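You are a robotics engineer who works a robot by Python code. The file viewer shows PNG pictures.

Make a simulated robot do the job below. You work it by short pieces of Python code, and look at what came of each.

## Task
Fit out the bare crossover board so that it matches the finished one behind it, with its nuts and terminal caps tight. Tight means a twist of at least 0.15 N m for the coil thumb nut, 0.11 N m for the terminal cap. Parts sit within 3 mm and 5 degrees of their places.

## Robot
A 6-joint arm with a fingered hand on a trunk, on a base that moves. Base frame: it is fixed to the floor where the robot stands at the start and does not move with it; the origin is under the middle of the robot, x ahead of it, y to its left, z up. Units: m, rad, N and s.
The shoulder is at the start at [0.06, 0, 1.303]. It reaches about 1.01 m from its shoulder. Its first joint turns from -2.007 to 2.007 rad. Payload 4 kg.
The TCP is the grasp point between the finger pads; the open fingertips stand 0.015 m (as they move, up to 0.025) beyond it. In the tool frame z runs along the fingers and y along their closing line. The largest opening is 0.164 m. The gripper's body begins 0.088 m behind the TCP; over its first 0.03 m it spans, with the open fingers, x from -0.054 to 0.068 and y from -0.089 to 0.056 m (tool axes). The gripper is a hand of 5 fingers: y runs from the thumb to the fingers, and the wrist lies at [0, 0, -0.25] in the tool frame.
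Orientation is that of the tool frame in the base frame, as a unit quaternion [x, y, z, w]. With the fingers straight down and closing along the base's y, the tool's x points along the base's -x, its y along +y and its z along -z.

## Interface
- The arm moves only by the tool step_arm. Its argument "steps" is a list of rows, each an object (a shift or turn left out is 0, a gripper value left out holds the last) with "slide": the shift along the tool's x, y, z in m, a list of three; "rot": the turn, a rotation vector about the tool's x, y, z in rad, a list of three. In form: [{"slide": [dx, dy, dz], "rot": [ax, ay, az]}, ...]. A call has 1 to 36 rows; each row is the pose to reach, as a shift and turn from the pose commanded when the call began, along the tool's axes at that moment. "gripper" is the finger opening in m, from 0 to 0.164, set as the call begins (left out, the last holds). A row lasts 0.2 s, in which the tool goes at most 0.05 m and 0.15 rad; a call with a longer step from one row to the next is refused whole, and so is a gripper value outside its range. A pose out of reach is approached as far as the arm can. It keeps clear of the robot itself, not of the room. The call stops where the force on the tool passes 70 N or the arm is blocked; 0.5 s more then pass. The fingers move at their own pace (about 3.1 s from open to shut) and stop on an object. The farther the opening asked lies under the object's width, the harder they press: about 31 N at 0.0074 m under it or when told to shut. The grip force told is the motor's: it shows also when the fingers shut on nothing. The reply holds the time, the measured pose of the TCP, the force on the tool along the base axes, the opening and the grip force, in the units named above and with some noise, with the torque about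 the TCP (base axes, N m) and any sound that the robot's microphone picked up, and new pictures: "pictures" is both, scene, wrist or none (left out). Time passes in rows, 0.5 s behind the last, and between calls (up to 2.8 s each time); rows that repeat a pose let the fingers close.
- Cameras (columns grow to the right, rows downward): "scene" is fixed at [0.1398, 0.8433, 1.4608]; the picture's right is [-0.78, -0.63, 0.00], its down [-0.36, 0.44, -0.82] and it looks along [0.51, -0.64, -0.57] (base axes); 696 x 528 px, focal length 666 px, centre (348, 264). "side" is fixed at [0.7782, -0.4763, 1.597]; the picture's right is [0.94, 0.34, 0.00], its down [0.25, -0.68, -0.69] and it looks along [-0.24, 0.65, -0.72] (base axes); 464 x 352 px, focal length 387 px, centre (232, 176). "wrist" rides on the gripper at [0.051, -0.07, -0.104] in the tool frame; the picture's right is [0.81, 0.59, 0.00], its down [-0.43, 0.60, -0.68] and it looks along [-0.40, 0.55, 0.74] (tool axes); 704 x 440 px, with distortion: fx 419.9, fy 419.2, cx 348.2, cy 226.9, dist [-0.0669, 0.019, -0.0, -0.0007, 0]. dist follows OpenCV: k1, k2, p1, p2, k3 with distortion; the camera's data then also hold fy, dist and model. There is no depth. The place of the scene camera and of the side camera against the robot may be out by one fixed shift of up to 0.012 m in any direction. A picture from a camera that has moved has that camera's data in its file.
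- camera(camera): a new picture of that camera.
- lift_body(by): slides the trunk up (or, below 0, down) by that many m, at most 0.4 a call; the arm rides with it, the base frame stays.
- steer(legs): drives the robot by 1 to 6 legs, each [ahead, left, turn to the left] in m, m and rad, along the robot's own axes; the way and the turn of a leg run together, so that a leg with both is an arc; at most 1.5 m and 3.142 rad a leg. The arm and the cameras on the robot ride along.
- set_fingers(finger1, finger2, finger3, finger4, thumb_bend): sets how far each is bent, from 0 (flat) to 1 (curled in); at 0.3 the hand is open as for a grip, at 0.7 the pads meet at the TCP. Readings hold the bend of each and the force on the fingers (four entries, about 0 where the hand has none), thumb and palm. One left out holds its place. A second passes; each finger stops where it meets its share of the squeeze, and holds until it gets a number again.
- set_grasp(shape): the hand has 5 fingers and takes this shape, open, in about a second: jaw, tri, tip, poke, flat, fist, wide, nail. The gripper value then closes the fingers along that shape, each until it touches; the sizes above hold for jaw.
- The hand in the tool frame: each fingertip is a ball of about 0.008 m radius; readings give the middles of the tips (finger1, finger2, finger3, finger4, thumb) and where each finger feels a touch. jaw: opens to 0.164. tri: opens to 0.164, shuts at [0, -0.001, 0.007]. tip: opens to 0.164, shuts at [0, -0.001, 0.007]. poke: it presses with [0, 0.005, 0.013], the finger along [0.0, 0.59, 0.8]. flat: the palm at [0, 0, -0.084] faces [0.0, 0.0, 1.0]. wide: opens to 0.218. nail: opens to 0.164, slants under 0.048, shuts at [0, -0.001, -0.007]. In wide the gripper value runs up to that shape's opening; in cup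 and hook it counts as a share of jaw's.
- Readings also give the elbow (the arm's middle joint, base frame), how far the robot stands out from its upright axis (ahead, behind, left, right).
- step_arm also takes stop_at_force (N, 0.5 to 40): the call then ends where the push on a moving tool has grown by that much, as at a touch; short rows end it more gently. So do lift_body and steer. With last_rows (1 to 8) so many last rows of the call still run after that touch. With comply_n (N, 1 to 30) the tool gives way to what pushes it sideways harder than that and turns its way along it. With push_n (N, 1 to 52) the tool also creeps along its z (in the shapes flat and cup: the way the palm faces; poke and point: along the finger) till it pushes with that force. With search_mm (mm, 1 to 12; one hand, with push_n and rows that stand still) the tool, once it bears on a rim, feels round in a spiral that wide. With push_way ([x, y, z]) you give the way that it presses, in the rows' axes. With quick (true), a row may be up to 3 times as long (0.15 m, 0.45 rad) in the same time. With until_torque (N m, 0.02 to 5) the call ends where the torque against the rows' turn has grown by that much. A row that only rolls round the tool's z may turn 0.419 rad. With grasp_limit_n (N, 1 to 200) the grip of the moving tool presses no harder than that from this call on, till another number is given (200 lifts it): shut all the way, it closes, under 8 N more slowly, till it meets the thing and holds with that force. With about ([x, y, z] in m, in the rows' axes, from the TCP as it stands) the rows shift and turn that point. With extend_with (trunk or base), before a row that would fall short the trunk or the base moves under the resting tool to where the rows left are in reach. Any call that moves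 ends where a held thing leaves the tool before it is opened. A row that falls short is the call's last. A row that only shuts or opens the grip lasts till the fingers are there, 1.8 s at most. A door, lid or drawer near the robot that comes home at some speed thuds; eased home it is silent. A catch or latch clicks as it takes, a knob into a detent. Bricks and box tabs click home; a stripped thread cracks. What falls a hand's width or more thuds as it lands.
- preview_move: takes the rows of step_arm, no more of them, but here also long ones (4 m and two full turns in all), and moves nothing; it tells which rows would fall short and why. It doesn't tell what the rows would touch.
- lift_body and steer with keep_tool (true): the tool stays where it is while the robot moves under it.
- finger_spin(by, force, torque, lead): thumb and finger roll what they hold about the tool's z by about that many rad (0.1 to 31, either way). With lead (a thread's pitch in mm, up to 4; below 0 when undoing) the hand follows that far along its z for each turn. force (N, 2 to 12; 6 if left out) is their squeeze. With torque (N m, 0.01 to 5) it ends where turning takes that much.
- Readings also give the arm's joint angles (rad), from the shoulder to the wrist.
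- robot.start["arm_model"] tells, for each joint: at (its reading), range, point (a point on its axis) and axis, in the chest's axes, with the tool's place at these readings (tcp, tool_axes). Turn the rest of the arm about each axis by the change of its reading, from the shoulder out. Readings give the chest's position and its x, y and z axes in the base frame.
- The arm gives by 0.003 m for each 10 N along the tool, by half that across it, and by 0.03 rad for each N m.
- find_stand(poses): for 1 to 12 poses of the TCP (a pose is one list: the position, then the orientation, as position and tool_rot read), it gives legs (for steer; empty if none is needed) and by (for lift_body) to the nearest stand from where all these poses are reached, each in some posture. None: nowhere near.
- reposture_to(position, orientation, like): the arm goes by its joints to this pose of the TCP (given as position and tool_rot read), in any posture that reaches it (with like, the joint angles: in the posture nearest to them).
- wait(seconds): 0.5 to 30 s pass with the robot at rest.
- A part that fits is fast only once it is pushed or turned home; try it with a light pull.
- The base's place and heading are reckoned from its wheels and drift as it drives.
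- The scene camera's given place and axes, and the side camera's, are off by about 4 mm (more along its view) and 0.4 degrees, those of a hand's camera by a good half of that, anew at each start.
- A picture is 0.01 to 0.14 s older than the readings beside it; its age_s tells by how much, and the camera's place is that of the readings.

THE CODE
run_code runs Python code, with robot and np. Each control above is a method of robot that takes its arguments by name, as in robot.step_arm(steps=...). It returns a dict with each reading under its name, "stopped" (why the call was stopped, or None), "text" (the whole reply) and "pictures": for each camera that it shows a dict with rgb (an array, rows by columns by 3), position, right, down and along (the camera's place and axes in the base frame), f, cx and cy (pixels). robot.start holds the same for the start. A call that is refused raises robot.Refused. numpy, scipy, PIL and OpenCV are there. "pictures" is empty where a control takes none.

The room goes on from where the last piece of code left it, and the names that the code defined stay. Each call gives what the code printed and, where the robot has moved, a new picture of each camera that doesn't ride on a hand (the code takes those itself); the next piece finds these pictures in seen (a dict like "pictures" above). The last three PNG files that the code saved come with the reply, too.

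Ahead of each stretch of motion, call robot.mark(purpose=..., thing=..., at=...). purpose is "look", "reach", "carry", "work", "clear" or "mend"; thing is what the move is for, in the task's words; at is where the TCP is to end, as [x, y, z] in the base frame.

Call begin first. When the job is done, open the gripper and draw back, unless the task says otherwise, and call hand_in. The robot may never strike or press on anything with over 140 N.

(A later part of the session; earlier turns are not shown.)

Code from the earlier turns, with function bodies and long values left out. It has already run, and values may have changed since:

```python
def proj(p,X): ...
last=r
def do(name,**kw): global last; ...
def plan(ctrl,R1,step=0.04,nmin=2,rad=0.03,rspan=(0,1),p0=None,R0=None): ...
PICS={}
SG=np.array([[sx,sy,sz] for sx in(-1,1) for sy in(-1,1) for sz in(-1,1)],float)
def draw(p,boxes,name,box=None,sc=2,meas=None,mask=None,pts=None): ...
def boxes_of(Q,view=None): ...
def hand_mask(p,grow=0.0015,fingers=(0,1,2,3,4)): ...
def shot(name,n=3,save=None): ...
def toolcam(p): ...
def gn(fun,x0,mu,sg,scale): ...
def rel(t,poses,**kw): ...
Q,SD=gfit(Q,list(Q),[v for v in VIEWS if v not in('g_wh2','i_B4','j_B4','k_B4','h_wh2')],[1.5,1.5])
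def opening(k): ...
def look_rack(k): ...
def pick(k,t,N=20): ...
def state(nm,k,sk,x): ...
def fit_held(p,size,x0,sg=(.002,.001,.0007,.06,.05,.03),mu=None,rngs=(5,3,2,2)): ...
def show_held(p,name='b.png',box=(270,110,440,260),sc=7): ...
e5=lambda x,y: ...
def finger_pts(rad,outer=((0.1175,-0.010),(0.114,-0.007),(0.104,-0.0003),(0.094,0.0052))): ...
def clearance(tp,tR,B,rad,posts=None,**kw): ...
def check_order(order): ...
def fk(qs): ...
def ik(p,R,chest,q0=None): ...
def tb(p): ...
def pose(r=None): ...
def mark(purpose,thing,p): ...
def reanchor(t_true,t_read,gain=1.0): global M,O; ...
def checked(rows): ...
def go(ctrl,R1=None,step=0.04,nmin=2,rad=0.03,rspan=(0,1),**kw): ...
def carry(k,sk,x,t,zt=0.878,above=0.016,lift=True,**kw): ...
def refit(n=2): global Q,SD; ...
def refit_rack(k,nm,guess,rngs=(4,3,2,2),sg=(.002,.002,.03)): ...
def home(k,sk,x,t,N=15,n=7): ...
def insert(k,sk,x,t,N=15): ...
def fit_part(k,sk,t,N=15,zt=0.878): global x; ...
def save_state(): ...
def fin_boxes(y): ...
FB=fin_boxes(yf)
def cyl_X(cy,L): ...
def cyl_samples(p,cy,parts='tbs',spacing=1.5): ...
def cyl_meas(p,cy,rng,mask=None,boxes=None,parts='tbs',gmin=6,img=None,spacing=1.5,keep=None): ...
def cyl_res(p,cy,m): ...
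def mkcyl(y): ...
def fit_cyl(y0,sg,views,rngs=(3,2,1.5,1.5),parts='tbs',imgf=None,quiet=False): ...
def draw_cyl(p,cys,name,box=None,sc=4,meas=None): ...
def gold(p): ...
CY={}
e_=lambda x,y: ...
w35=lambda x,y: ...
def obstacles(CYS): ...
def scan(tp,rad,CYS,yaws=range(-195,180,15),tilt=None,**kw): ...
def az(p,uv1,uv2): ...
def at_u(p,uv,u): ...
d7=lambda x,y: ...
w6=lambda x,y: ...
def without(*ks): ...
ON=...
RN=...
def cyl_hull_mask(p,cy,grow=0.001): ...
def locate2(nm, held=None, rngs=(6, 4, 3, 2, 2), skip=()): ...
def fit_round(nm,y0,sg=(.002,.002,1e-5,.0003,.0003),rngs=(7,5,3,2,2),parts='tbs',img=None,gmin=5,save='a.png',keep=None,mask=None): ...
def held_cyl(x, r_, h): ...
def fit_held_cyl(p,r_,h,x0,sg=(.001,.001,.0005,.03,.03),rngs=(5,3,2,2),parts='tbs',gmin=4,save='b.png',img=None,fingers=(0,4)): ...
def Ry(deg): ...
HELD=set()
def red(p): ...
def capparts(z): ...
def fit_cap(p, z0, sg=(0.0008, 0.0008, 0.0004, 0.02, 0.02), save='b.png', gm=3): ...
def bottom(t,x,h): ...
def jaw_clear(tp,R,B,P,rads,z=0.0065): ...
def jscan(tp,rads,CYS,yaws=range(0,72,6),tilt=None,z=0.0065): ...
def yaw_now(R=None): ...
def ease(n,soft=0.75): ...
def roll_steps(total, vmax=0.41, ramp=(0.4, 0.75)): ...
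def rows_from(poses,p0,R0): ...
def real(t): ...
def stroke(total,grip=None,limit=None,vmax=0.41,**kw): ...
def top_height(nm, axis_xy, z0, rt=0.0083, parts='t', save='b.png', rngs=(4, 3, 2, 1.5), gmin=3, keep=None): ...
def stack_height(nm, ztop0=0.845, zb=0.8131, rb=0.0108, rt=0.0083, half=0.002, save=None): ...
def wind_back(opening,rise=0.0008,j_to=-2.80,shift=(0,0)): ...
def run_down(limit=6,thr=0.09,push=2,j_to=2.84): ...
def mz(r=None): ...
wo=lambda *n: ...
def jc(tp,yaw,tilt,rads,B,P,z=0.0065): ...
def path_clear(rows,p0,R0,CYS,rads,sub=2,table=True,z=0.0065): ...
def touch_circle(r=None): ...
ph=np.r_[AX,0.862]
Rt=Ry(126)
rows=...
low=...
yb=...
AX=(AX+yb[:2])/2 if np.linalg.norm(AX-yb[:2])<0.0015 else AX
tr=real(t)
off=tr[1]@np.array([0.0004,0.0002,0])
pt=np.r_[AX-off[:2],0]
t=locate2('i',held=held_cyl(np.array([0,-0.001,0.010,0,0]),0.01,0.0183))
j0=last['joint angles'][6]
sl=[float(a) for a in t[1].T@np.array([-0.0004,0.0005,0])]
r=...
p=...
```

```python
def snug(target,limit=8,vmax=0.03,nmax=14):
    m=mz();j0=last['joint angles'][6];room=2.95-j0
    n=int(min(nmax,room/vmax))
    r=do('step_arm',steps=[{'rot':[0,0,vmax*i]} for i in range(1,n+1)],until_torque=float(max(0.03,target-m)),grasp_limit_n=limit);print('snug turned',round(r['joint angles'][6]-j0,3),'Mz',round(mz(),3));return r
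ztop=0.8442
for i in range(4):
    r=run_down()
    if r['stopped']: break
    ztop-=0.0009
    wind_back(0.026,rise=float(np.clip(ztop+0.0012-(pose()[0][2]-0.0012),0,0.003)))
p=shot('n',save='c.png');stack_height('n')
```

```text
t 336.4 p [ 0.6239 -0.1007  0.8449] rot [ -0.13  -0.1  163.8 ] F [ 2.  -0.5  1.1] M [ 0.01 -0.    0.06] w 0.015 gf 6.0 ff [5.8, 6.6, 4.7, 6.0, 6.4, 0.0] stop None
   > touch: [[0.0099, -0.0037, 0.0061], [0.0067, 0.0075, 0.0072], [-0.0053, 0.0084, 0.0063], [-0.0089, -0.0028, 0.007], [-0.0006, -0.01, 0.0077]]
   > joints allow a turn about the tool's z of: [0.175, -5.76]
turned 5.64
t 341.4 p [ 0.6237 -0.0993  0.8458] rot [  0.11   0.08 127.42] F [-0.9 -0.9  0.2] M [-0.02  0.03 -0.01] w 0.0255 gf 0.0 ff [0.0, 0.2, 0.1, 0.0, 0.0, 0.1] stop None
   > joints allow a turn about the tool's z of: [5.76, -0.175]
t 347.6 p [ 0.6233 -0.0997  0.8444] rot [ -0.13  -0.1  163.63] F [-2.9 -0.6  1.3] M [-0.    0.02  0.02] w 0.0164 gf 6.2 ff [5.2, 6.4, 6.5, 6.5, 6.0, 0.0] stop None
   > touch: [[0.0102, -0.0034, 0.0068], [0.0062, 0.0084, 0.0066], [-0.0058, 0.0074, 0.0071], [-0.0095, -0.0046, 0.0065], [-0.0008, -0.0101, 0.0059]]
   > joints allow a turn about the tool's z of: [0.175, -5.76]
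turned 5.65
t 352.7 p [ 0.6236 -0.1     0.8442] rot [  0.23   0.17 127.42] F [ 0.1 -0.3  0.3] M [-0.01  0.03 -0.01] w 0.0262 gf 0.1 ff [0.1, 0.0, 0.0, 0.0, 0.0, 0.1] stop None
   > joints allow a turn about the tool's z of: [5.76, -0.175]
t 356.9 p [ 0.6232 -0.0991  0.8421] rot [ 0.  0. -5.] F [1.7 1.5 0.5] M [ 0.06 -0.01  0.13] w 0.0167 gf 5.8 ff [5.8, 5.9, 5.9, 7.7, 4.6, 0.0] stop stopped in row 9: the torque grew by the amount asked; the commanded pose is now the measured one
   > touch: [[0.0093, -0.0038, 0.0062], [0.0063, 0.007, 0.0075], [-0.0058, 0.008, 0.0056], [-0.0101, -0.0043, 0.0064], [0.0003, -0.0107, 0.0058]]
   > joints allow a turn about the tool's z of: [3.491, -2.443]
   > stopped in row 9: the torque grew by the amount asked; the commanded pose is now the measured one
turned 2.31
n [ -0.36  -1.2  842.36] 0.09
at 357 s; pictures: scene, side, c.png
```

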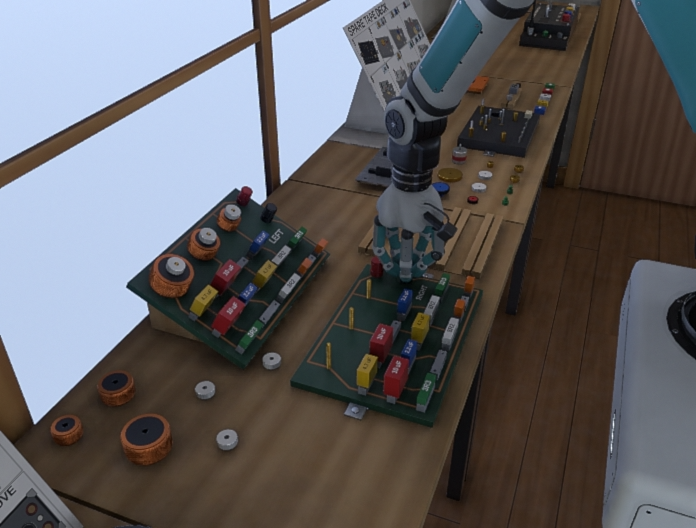

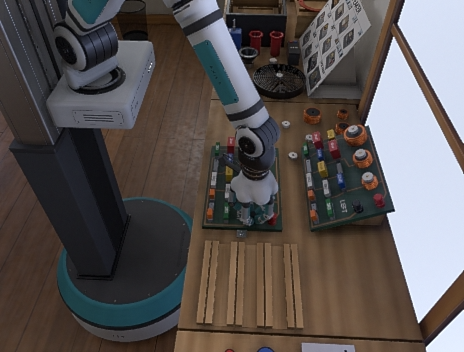

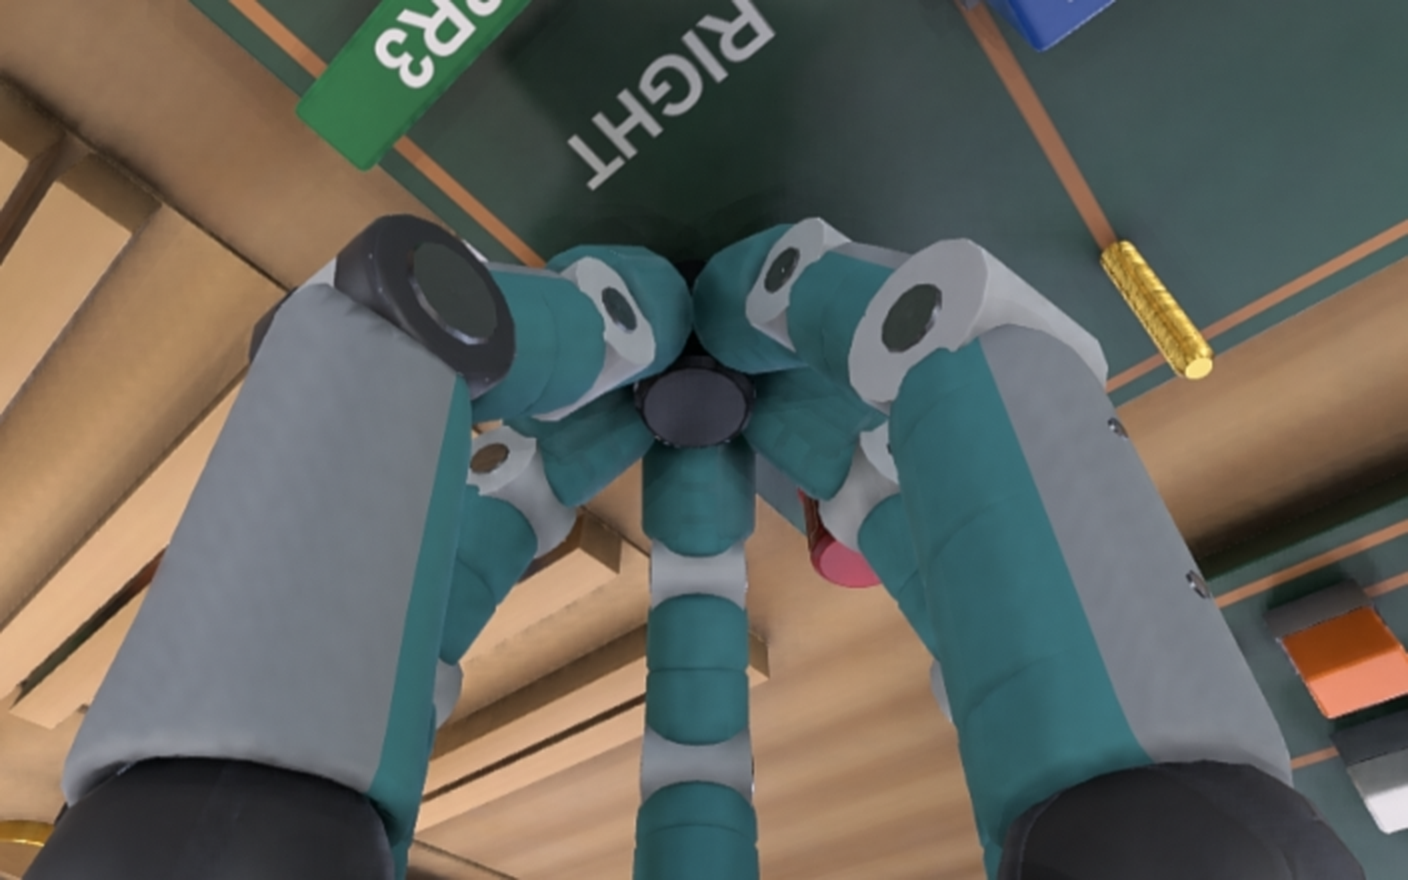

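```python
snug(0.185)
CY['capK']=np.array([0.6225,-0.0998,0.8236,0.010,0.8422]);HELD.discard('capK')
print('picks (jaw)')
for n_,z_ in (('big',0.826),('mid',0.8225),('small',0.8205)):
    y=CY[n_];print(n_);jscan([y[0],y[1],z_],[y[3]+0.007,y[3]+0.013],wo(n_))
print('small after mid+big gone');y=CY['small'];jscan([y[0],y[1],0.8205],[y[3]+0.007,y[3]+0.013],wo('small','mid','big'))
print('mid after big gone');y=CY['mid'];jscan([y[0],y[1],0.8225],[y[3]+0.007,y[3]+0.013],wo('mid','big'))
for n_ in('nutA','nutB'):
    y=CY[n_];print(n_);jscan([y[0],y[1],0.819],[0.019,0.025],wo(n_))
print('places (jaw), alone / with all neighbours')
ST={'big':'stud1','mid':'stud2','small':'stud3'}
NUT={n_:np.array([ON[n_][0],ON[n_][1],ON[n_][4],0.0125,ON[n_][4]+0.0095]) for n_ in ST}
for n_,z_ in (('big',0.8366),('mid',0.8331),('small',0.8311)):
    y=ON[n_];C=wo('big','mid','small',ST[n_]);print(n_);jscan([y[0],y[1],z_],[y[3]+0.007,y[3]+0.011],C)
    for o_ in ST:
        if o_!=n_: C[o_]=ON[o_];C['n'+o_]=NUT[o_]
    jscan([y[0],y[1],z_],[y[3]+0.007,y[3]+0.011],C)
print('nuts on')
for n_ in ST:
    y=NUT[n_];C=wo('big','mid','small',ST[n_])
    for o_ in ST:
        if o_!=n_: C[o_]=ON[o_];C['n'+o_]=NUT[o_]
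    print(n_);jscan([y[0],y[1],y[2]+0.016],[0.019,0.024],C)
```

```text
t 358.6 p [ 0.6236 -0.1005  0.8416] rot [ -0.32   0.05 -10.53] F [0.2 2.4 0. ] M [0.01 0.01 0.17] w 0.0168 gf 8.1 ff [8.3, 7.5, 8.6, 7.9, 5.7, 0.0] stop stopped in row 4: the torque grew by the amount asked; the commanded pose is now the measured one
   > touch: [[0.0088, -0.0032, 0.0061], [0.0062, 0.0085, 0.0058], [-0.0056, 0.0081, 0.0056], [-0.009, -0.0052, 0.0059], [-0.001, -0.01, 0.0054]]
   > joints allow a turn about the tool's z of: [3.316, -2.618]
   > stopped in row 4: the torque grew by the amount asked; the commanded pose is now the measured one
snug turned 0.112 Mz 0.17
picks (jaw)
big
  0:30 6:30 12:30 18:32 24:31 30:32 36:33 42:34 48:34 54:34 60:32 66:30
mid
  0:23 6:27 12:27 18:23 24:20 30:18 36:16 42:15 48:15 54:16 60:18 66:20
small
  0:9 6:11 12:11 18:12 24:8 30:3(post) 36:-1(post) 42:-2(post) 48:-1(post) 54:1(post) 60:3(post) 66:6(post)
small after mid+big gone
  0:9 6:13 12:17 18:14 24:8 30:3(post) 36:-1(post) 42:-2(post) 48:-1(post) 54:1(post) 60:3(post) 66:6(post)
mid after big gone
  0:23 6:27 12:27 18:23 24:20 30:18 36:16 42:15 48:15 54:16 60:18 66:20
nutA
  0:18 6:20 12:22 18:26 24:29 30:27 36:24 42:21 48:19 54:18 60:17 66:17
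nutB
  0:7 6:5(fboard) 12:4(fboard) 18:2(fboard) 24:1(fboard) 30:1(fboard) 36:0(fboard) 42:1(fboard) 48:1(fboard) 54:2(fboard) 60:5(fboard) 66:8
places (jaw), alone / with all neighbours
big
  0:-7(ye1) 6:-6(ye1) 12:-2(ye1) 18:-1(rd1) 24:-5(rd1) 30:-4(rd1) 36:-2(rd1) 42:-1(ye1) 48:-2(ye1) 54:-4(ye1) 60:-6(ye1) 66:-6(ye1)
  0:-7(ye1) 6:-6(ye1) 12:-2(ye1) 18:-1(rd1) 24:-5(rd1) 30:-4(rd1) 36:-2(rd1) 42:-1(ye1) 48:-2(ye1) 54:-4(ye1) 60:-6(ye1) 66:-6(ye1)
mid
  0:5(board) 6:5(board) 12:5(board) 18:5(board) 24:5(board) 30:5(rd1) 36:2(rd1) 42:-0(rd1) 48:0(rd1) 54:4(rd1) 60:5(board) 66:5(board)
  0:5(board) 6:5(board) 12:5(board) 18:5(board) 24:5(board) 30:5(rd1) 36:2(rd1) 42:-0(rd1) 48:0(rd1) 54:4(rd1) 60:5(board) 66:5(board)
small
  0:3(board) 6:3(board) 12:3(board) 18:3(board) 24:3(board) 30:3(board) 36:3(board) 42:3(board) 48:3(board) 54:3(board) 60:3(board) 66:3(board)
  0:3(board) 6:3(board) 12:3(board) 18:3(board) 24:3(board) 30:3(board) 36:3(board) 42:3(board) 48:3(board) 54:3(board) 60:3(board) 66:3(board)
nuts on
big
  0:14 6:14 12:14 18:13 24:13 30:13 36:14 42:16 48:16 54:15 60:14 66:14
mid
  0:23 6:23 12:23 18:22 24:18 30:16 36:14 42:13 48:13 54:14 60:17 66:20
small
  0:16 6:17 12:18 18:18 24:18 30:18 36:19 42:19 48:19 54:18 60:17 66:16
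at 359 s; pictures: scene, side
```

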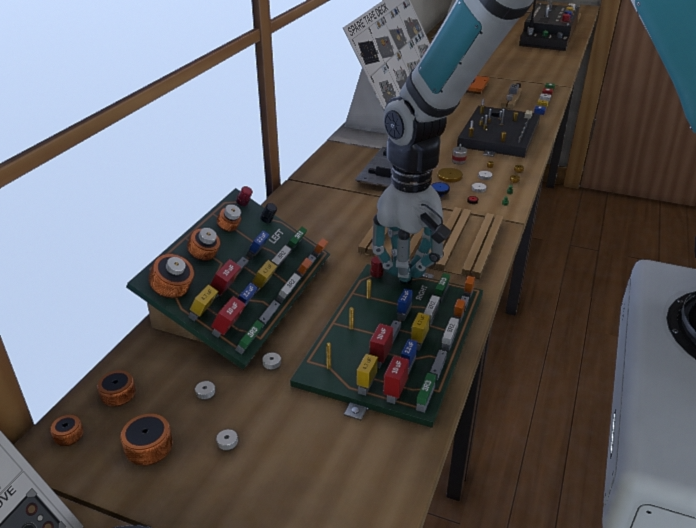

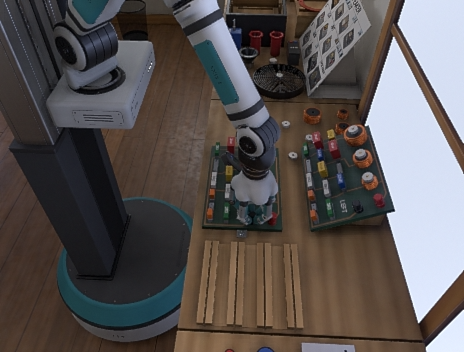

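```python
p0,R0=pose();y=CY['big'];ph=np.array([y[0],y[1],0.858])
rows=plan([[p0[0],p0[1],0.892],[0.70,0.20,0.892],[y[0],y[1],0.885],ph],Ry(42),step=0.045,rad=0.04,rspan=(0.1,0.85),p0=p0,R0=R0)
rad_at=lambda i:[min(0.045,0.021+0.0055*(i+1.5))]
print(len(rows),path_clear(rows,p0,R0,wo('capK','blk','blkb'),rad_at))
for i in range(0,8): 
    w=rows[i];print(i,np.round(p0+R0@w['slide'],4),path_clear([w],p0,R0,wo('capK','blk','blkb'),rad_at(i),sub=1))
```

```text
17 (6.4, 'f2', 'capR', 0)
0 [ 0.6236 -0.1005  0.8536] (8.2, 'f2', 'capR', 0)
1 [ 0.6241 -0.0988  0.8729] (19.7, 'f2', 'capR', 0)
2 [ 0.6287 -0.0807  0.8895] (32.9, 'f1', 'bl1', 0)
3 [ 0.6364 -0.0505  0.892 ] (32.1, 'f2', 'stud3', 0)
4 [ 0.6452 -0.0156  0.892 ] (30.6, 'f5', 'bl1', 0)
5 [0.6549 0.0225 0.892 ] (32.3, 'f1', 'rd1', 0)
6 [0.6652 0.0631 0.892 ] (25.9, 'f5', 'rd1', 0)
7 [0.6759 0.1052 0.892 ] (21.7, 'f1', 'stud1', 0)
at 359 s; pictures: none, as the robot has not moved
```

```python
rows2=[{'slide':[0,0,-0.003],'rot':[0,0,0]}]+rows
rows2[1]={'slide':[float(a) for a in R0.T@np.array([-0.001,0,0.015])],'rot':[0,0,0]}
mark('reach',RN['big'],[y[0],y[1],0.828])
r=do('step_arm',steps=checked(rows2),gripper=0.074);print(r['fingertips'])
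p=shot('h_big',save='a.png');t=locate2('h_big')
```

```text
t 363.4 p [0.8191 0.3353 0.8583] rot [ 0.12  0.23 41.65] F [-0.1  0.   0. ] M [-0.02 -0.   -0.02] w 0.0747 gf 0.1 ff [0.0, 0.0, 0.1, 0.0, 0.1, 0.0] stop None
   > joints allow a turn about the tool's z of: [3.491, -2.443]
[[0.043, -0.0146, 0.0065], [0.0262, 0.0364, 0.0058], [-0.0258, 0.0358, 0.0065], [-0.0433, -0.014, 0.0056], [0.0002, -0.0455, 0.0068]]
tool [0.8197 0.3352 0.859 ] yaw 41.7 z axis [-0.13 -0.01] vs read [0. 0. 0.] no landmarks
at 363 s; pictures: scene, side, a.png
```

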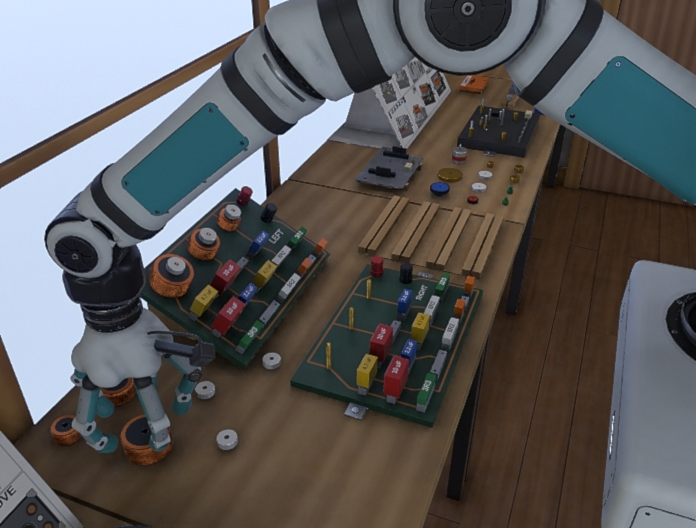

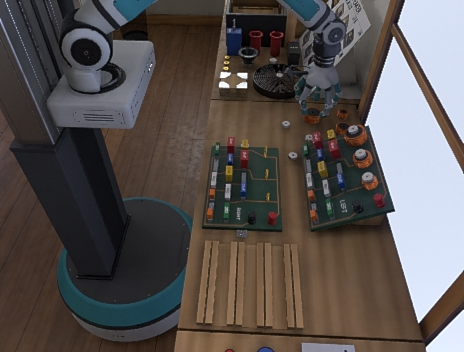

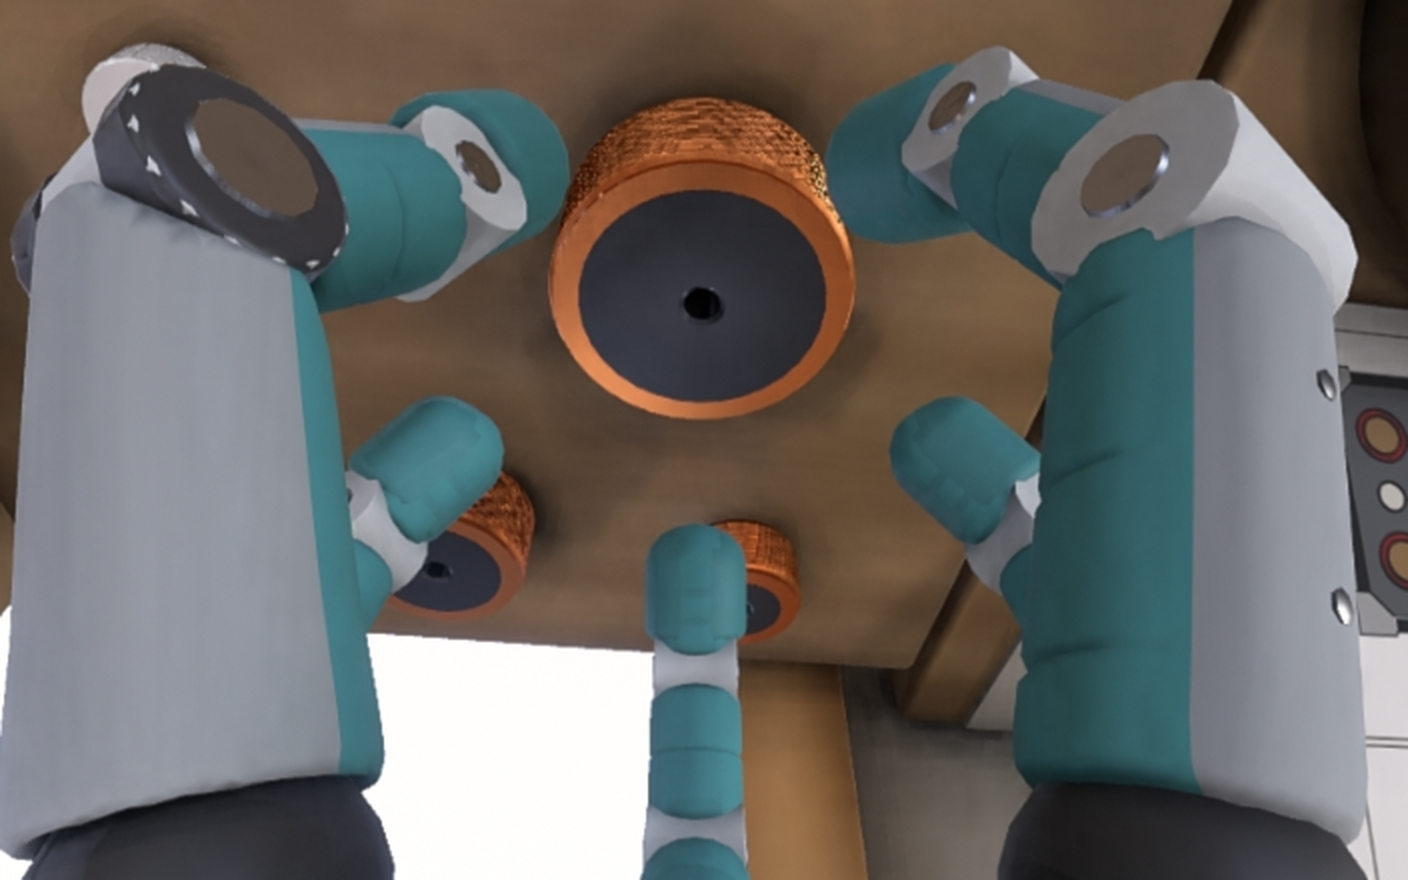

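```python
def fit_coil(nm,y0,rc0,sg=(.002,.002,1e-5,.0005,.001,.001),rngs=(6,4,3,2,2),save='b.png',grow=0.0008):
    # u,v,z0,r,ztop,core radius
    p=PICS[nm];pc=p['pc'];y=np.r_[y0,rc0];mu=y.copy();B=boxes_of(Q);B.update(FB);mask=hand_mask(pc,grow=grow)
    mk=lambda y:(mkcyl([y[0],y[1],y[2]+0.0003,y[3],y[4]-0.001]),mkcyl([y[0],y[1],y[4]-0.002,y[5],y[4]]))
    for rng in rngs:
        c1,c2=mk(y);ms=[(0,cyl_meas(pc,c1,rng,mask,B,'fbs',5,None,1.5)),(1,cyl_meas(pc,c2,rng,mask,B,'t',8,None,1.5))];ms=[m for m in ms if m[1] is not None]
        y,sd,res=gn(lambda z:np.concatenate([cyl_res(pc,mk(z)[i],m) for i,m in ms]),y,mu,np.array(sg,float),0.35*rng)
    print('coil',np.round(y,4),'moved',np.round((y-mu)*1000,1),len(res),round(np.median(np.abs(res)),2))
    if save:
        c1,c2=mk(y);uv=proj(pc,[[y[0],y[1],(y[2]+y[4])/2]])[0];hw=max(70,y[3]*3800)
        draw(pc,{},save,box=(uv[0]-hw,uv[1]-hw,uv[0]+hw,uv[1]+hw),sc=480/hw,pts=np.r_[cyl_X(c1,cyl_samples(pc,c1,'fbs',2)[0]),cyl_X(c2,cyl_samples(pc,c2,'t',2)[0])],meas={i:m[1] for i,m in enumerate(ms)})
    return y
yb=fit_coil('h_big',[0.819,0.3353,0.803,0.030,0.829],0.024);print(real(t)[0])
C=wo('big','mid','small','stud1');B,P=obstacles(C)
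for k_ in B:
    if k_[:2] in('ye','rd') : X=B[k_][0]+(SG*B[k_][2])@B[k_][1].T;print(k_,np.round(X.min(0),4),np.round(X.max(0),4))
for z_ in (0.837,0.840,0.842):
    for rr in (0.037,0.0395):
        print(z_,rr,end='');jscan([0.6595,0.1358,z_],[rr],C,yaws=range(12,54,3))
```

```text
coil [0.8169 0.3353 0.803  0.0282 0.8312 0.0229] moved [-2.1 -0.  -0.  -1.8  2.2 -1.1] 496 0.15
[0.819  0.3344 0.859 ]
ye1 [0.5915 0.131  0.8255] [0.6081 0.1645 0.8517]
ye2 [0.5512 0.0214 0.8255] [0.5678 0.0549 0.8517]
rd1 [0.5895 0.0733 0.8255] [0.6096 0.1126 0.8586]
rd2 [0.5498 0.1283 0.8255] [0.57   0.1676 0.8586]
0.837 0.037  12:-1(ye1) 15:2(ye1) 18:-0(rd1) 21:-2(rd1) 24:-4(rd1) 27:-3(rd1) 30:-2(rd1) 33:-1(rd1) 36:0(rd1) 39:2(rd1) 42:1(ye1) 45:0(ye1) 48:-1(ye1) 51:-1(ye1)
0.837 0.0395  12:-2(ye1) 15:1(ye1) 18:-1(rd1) 21:-3(rd1) 24:-4(rd1) 27:-4(rd1) 30:-3(rd1) 33:-2(rd1) 36:-1(rd1) 39:1(rd1) 42:0(ye1) 45:-1(ye1) 48:-2(ye1) 51:-2(ye1)
0.84 0.037  12:-0(ye1) 15:2(ye1) 18:0(rd1) 21:-2(rd1) 24:-2(rd1) 27:-2(rd1) 30:-1(rd1) 33:0(rd1) 36:2(rd1) 39:3(rd1) 42:3(ye1) 45:2(ye1) 48:0(ye1) 51:-0(ye1)
0.84 0.0395  12:-1(ye1) 15:1(ye1) 18:-0(rd1) 21:-3(rd1) 24:-4(rd1) 27:-4(rd1) 30:-3(rd1) 33:-1(rd1) 36:0(rd1) 39:2(rd1) 42:1(ye1) 45:-0(ye1) 48:-1(ye1) 51:-2(ye1)
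0.842 0.037  12:0(ye1) 15:2(ye1) 18:1(rd1) 21:-1(rd1) 24:-2(rd1) 27:-2(rd1) 30:-1(rd1) 33:1(rd1) 36:2(rd1) 39:4(rd1) 42:3(ye1) 45:2(ye1) 48:1(ye1) 51:0(ye1)
0.842 0.0395  12:-1(ye1) 15:2(ye1) 18:-0(rd1) 21:-2(rd1) 24:-4(rd1) 27:-3(rd1) 30:-2(rd1) 33:-1(rd1) 36:1(rd1) 39:2(rd1) 42:2(ye1) 45:0(ye1) 48:-0(ye1) 51:-1(ye1)
at 363 s; pictures: b.png
```

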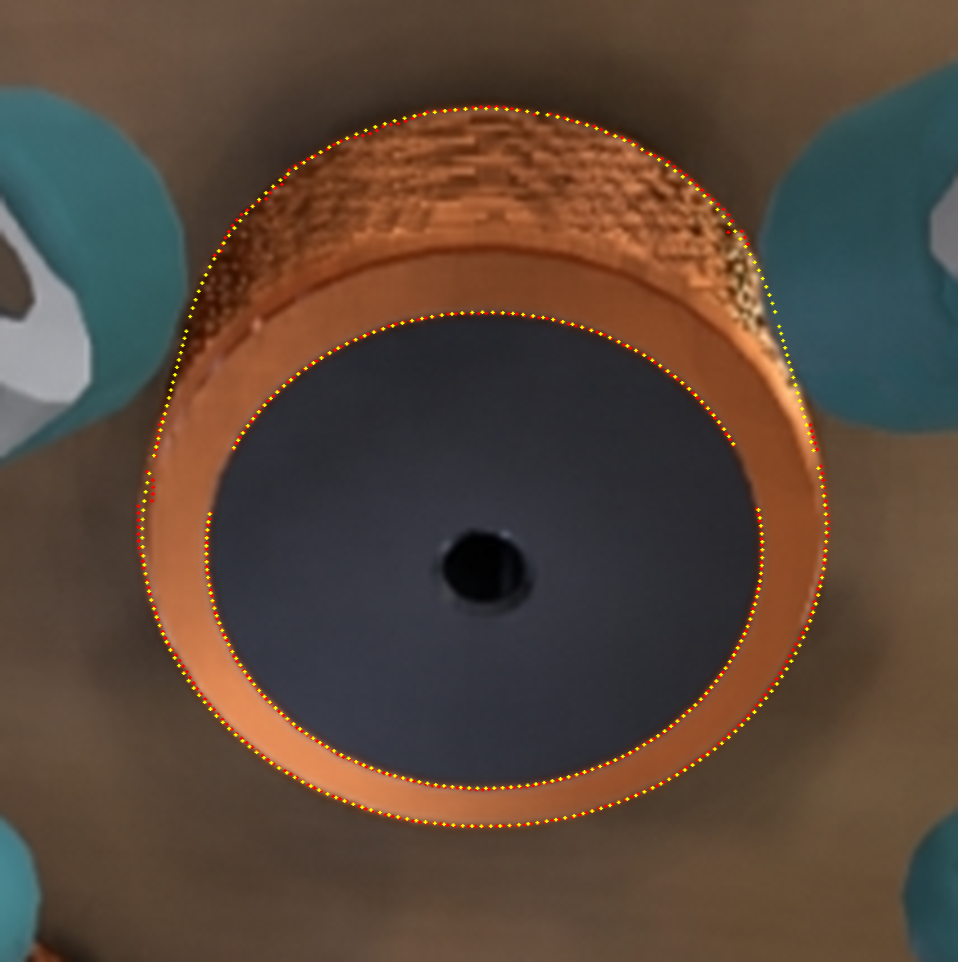

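```python
def descend_grip(t,pg,Rg,limit,n=6,guard=4):
    tr=real(t)
    r=rel(tr,[(np.r_[tr[0][:2]+(pg[:2]-tr[0][:2])*min(1,f_*2.5),tr[0][2]+(pg[2]-tr[0][2])*f_],Rg) for f_ in ease(n)],stop_at_force=guard)
    if r['stopped']: print('STOPPED');return None
    r=do('step_arm',steps=[{'slide':[0,0,0]}],gripper=0.0,grasp_limit_n=limit);print(r['bend'],r['fingertips']);return r
def fit_held_coil(p,r_,h,rc,x0,sg=(.001,.001,.0005,.02,.02),rngs=(5,3,2,2),save='b.png',grow=0.0005):
    pc=toolcam(p);mask=hand_mask(pc,grow=grow);x=np.array(x0,float);mu=x.copy()
    def mk(y):
        c_,R,_,_=held_cyl(y,r_,h);return (c_+R[:,2]*0.0003,R,r_,h-0.0013),(c_+R[:,2]*(h-0.002),R,rc,0.002)
    for rng in rngs:
        c1,c2=mk(x);ms=[(0,cyl_meas(pc,c1,rng,mask,None,'fbs',5,None,1.5)),(1,cyl_meas(pc,c2,rng,hand_mask(pc,grow=grow,fingers=(0,4)),None,'t',8,None,1.5))];ms=[m for m in ms if m[1] is not None]
        x,sd,res=gn(lambda z:np.concatenate([cyl_res(pc,mk(z)[i],m) for i,m in ms]),x,mu,np.array(sg,float),0.35*rng)
    print('held',np.round(x[:3]*1000,2),np.round(np.degrees(x[3:]),2),'sd',np.round(sd[:3]*1000,2),np.round(np.degrees(sd[3:]),2),len(res),round(np.median(np.abs(res)),2))
    if save:
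        c1,c2=mk(x);uv=proj(pc,[x[:3]])[0];hw=max(80,r_*4600)
        draw(pc,{},save,box=(uv[0]-hw,uv[1]-hw,uv[0]+hw,uv[1]+hw),sc=480/hw,pts=np.r_[cyl_X(c1,cyl_samples(pc,c1,'fbs',2)[0]),cyl_X(c2,cyl_samples(pc,c2,'t',2)[0])],meas={i:m[1] for i,m in enumerate(ms)})
    return x
CY['big']=yb[:5].copy();SZ={'big':(yb[3],yb[4]-0.803,yb[5])}
r=descend_grip(t,np.array([yb[0],yb[1],0.831]),Ry(40),12)
if r:
    HELD.add('big');print(touch_circle())
    p=shot('g_big',save='a.png');x=fit_held_coil(p,*SZ['big'],[0,-0.001,p['tool'][0][2]-0.803-SZ['big'][1]/2,0,0]);t=locate2('g_big',held=held_cyl(x,*SZ['big'][:2]))
```

```text
t 365.0 p [0.8161 0.3359 0.8302] rot [ 0.    0.   40.23] F [-0.6  0.1  0.4] M [ 0.02  0.   -0.02] w 0.0747 gf 0.2 ff [0.0, 0.0, 0.0, 0.1, 0.0, 0.0] stop None
   > joints allow a turn about the tool's z of: [3.316, -2.443]
t 366.5 p [0.8173 0.3359 0.8302] rot [-0.03 -0.16 40.23] F [ 0.1  0.3 -0.3] M [-0.03 -0.    0.  ] w 0.0562 gf 11.6 ff [1.5, 0.9, 1.3, 1.2, 1.0, 0.0] stop None
   > mean force: [-0.05, -0.58, 0.09]
   > touch: [[0.0281, -0.0084, 0.006], [0.0169, 0.0229, 0.0056], [-0.0169, 0.0219, 0.0063], [-0.0266, -0.0088, 0.0059], [0.0003, -0.0279, 0.006]]
   > joints allow a turn about the tool's z of: [3.316, -2.443]
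[0.56, 0.57, 0.57, 0.57, 0.56] [[0.0339, -0.0113, 0.0054], [0.0208, 0.0289, 0.0064], [-0.0194, 0.028, 0.0059], [-0.0342, -0.011, 0.0057], [-0.0002, -0.035, 0.0061]]
(array([ 0.0007, -0.0001]), np.float64(0.02827996306135918), np.float64(0.00596))
held [ 0.67 -1.19 13.57] [0.1  0.15] sd [0.05 0.06 0.09] [0.13 0.14] 447 0.11
tool [0.8174 0.3358 0.8309] yaw 40.3 z axis [0.24 0.06] vs read [0. 0. 0.] no landmarks
at 367 s; pictures: scene, side, a.png, b.png
```

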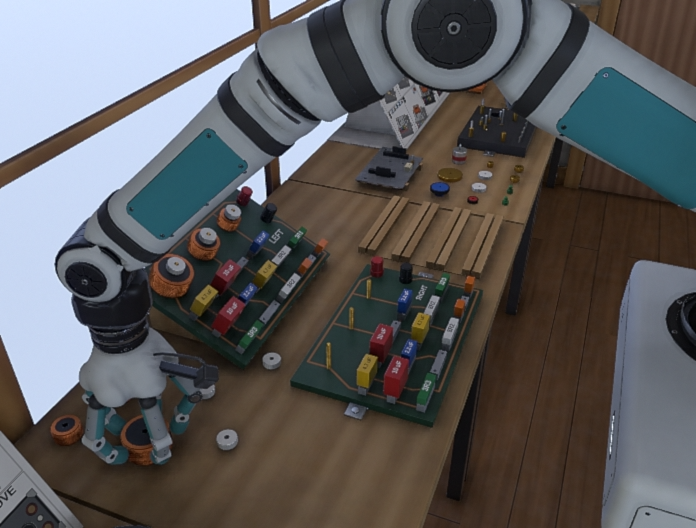

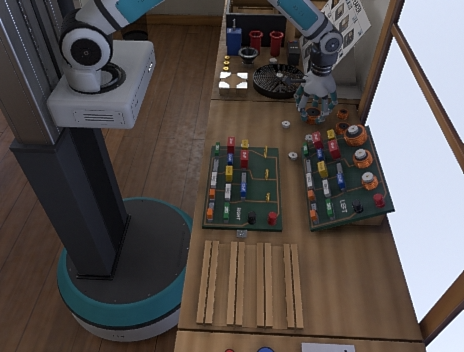

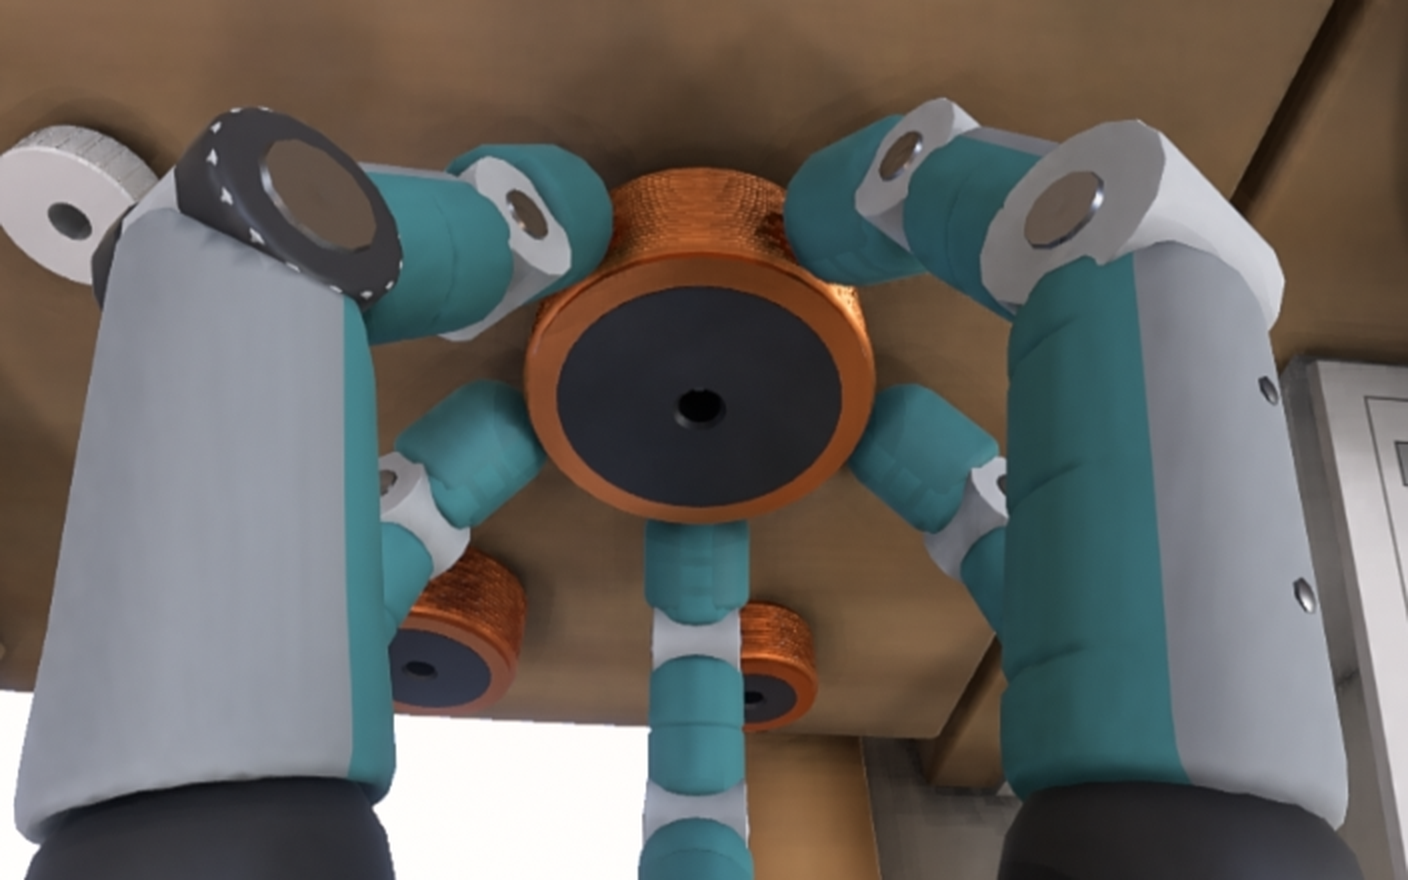

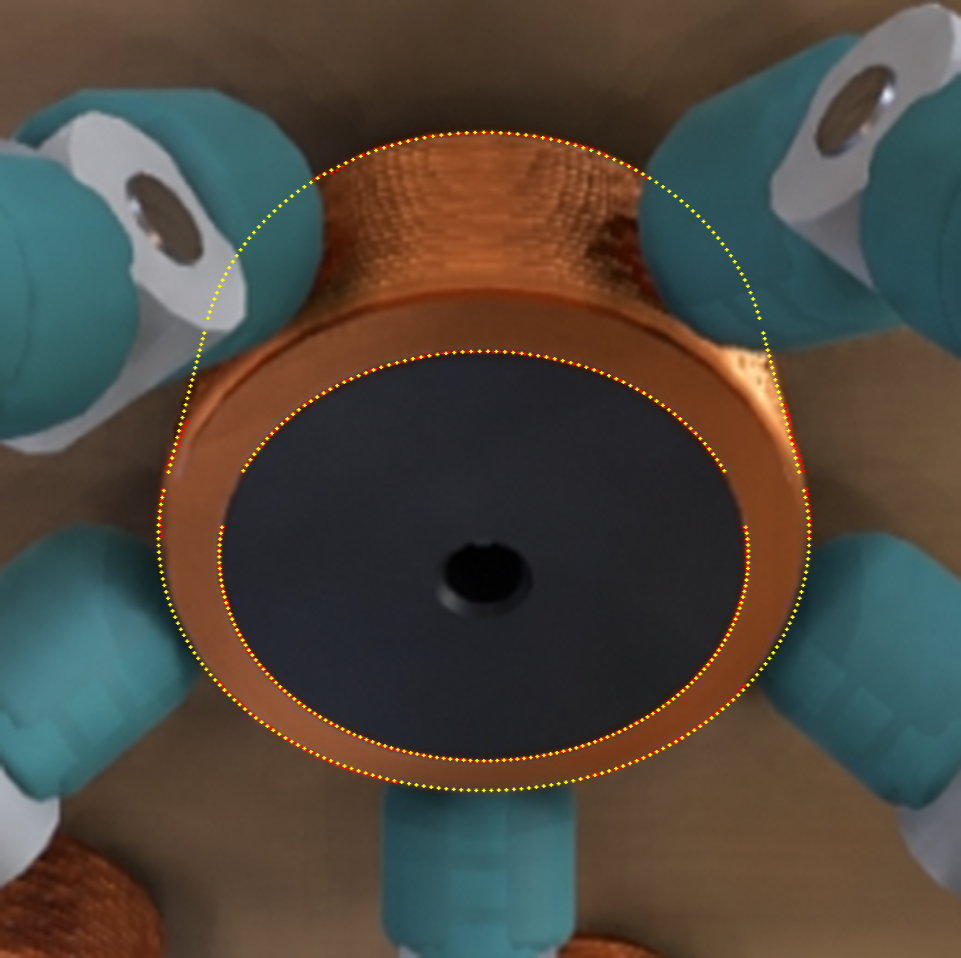

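```python
r=do('wait',seconds=0.5);print(r['bend'],r['fingertips'])
```

```text
t 367.0 p [0.8176 0.3358 0.8297] rot [ 0.    0.   40.23] F [-0.3 -1.2 -0.1] M [ 0.03 -0.01 -0.02] w 0.054 gf 11.9 ff [10.6, 9.6, 9.9, 10.3, 9.8, 0.1] stop None
   > mean force: [-0.5, -1.03, 0.01]
   > touch: [[0.0275, -0.0081, 0.0056], [0.0165, 0.0226, 0.0061], [-0.0175, 0.0227, 0.0063], [-0.0274, -0.008, 0.006], [0.0008, -0.0282, 0.0065]]
[0.57, 0.58, 0.58, 0.58, 0.57] [[0.0315, -0.0103, 0.0063], [0.0205, 0.0282, 0.0059], [-0.0191, 0.0266, 0.0061], [-0.0317, -0.0115, 0.0068], [0.0003, -0.033, 0.0056]]
at 367 s; pictures: scene, side
```

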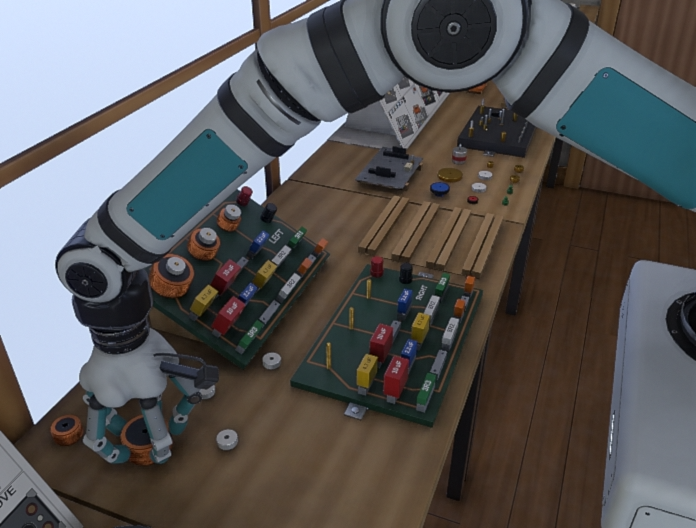

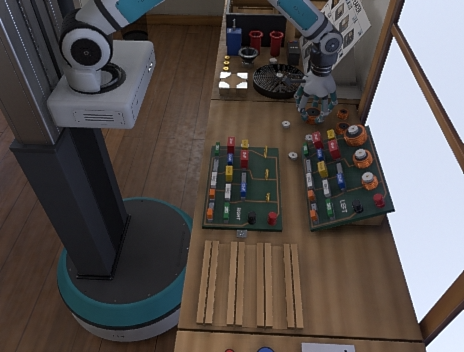

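```python
def carry_round(n_,xy,zt,zh,yaw,t,rad,via=(),rspan=(0.15,0.9),skip=(),off=(0,0),zend=None,step=0.04):
    tr=real(t);Rt=Ry(yaw);o=Rt@np.r_[off,0];ph=np.r_[np.array(xy)-o[:2],zh]
    ctrl=[[tr[0][0],tr[0][1],zt]]+[[a,b_,zt] for a,b_ in via]+([[ph[0],ph[1],zt]] if zt-zh>0.008 else [])+[ph]
    rows=plan(ctrl,Rt,step=step,rad=0.035,rspan=rspan,p0=tr[0],R0=tr[1])
    c=path_clear(rows,*tr,wo(n_,*skip),[rad],table=False);print(len(rows),'rows, clearance',c)
    if c[0]<3: raise RuntimeError('tight')
    mark('carry',RN[n_],np.r_[ph[:2],zend or zh])
    r=do('step_arm',steps=checked(rows));print(r['joint angles']);return r
r=carry_round('big',CY['stud1'][:2],0.905,0.900,40,t,0.035,off=(0.0008,-0.0002))
p=shot('s_big',save='a.png');x=fit_held_coil(p,*SZ['big'],x);t=locate2('s_big',held=held_cyl(x,*SZ['big'][:2]))
c_,R,_,_=held_cyl(x,*SZ['big'][:2]);print('coil bottom',t[0]+t[1]@c_,'axis',np.degrees((t[1]@R)[:2,2]))
```

```text
11 rows, clearance (29.7, 'f5', 'stud1', 8)
t 369.7 p [0.6589 0.1376 0.9006] rot [-0.07  0.09 39.76] F [ 0.   0.7 -3.7] M [-0.04  0.04  0.01] w 0.0535 gf 11.9 ff [10.6, 9.7, 10.2, 10.4, 9.3, 0.0] stop None
   > touch: [[0.0277, -0.0072, 0.0062], [0.0165, 0.0227, 0.006], [-0.0166, 0.0234, 0.0066], [-0.0264, -0.0074, 0.0056], [-0.0005, -0.0283, 0.0061]]
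   > joints allow a turn about the tool's z of: [3.665, -2.269]
[0.072, 0.408, 0.0, 2.091, 0.0, 0.644, -0.766]
held [ 0.37 -0.78 13.3 ] [ 0.12 -0.02] sd [0.05 0.07 0.09] [0.13 0.14] 427 0.11
tool [0.6588 0.137  0.8998] yaw 39.7 z axis [-0.15 -0.1 ] vs read [-0.43 -0.25 -0.97] n 368 res 0.08
coil bottom [0.6578 0.1368 0.8725] axis [0.2259 0.1972]
at 370 s; pictures: scene, side, a.png, b.png
```

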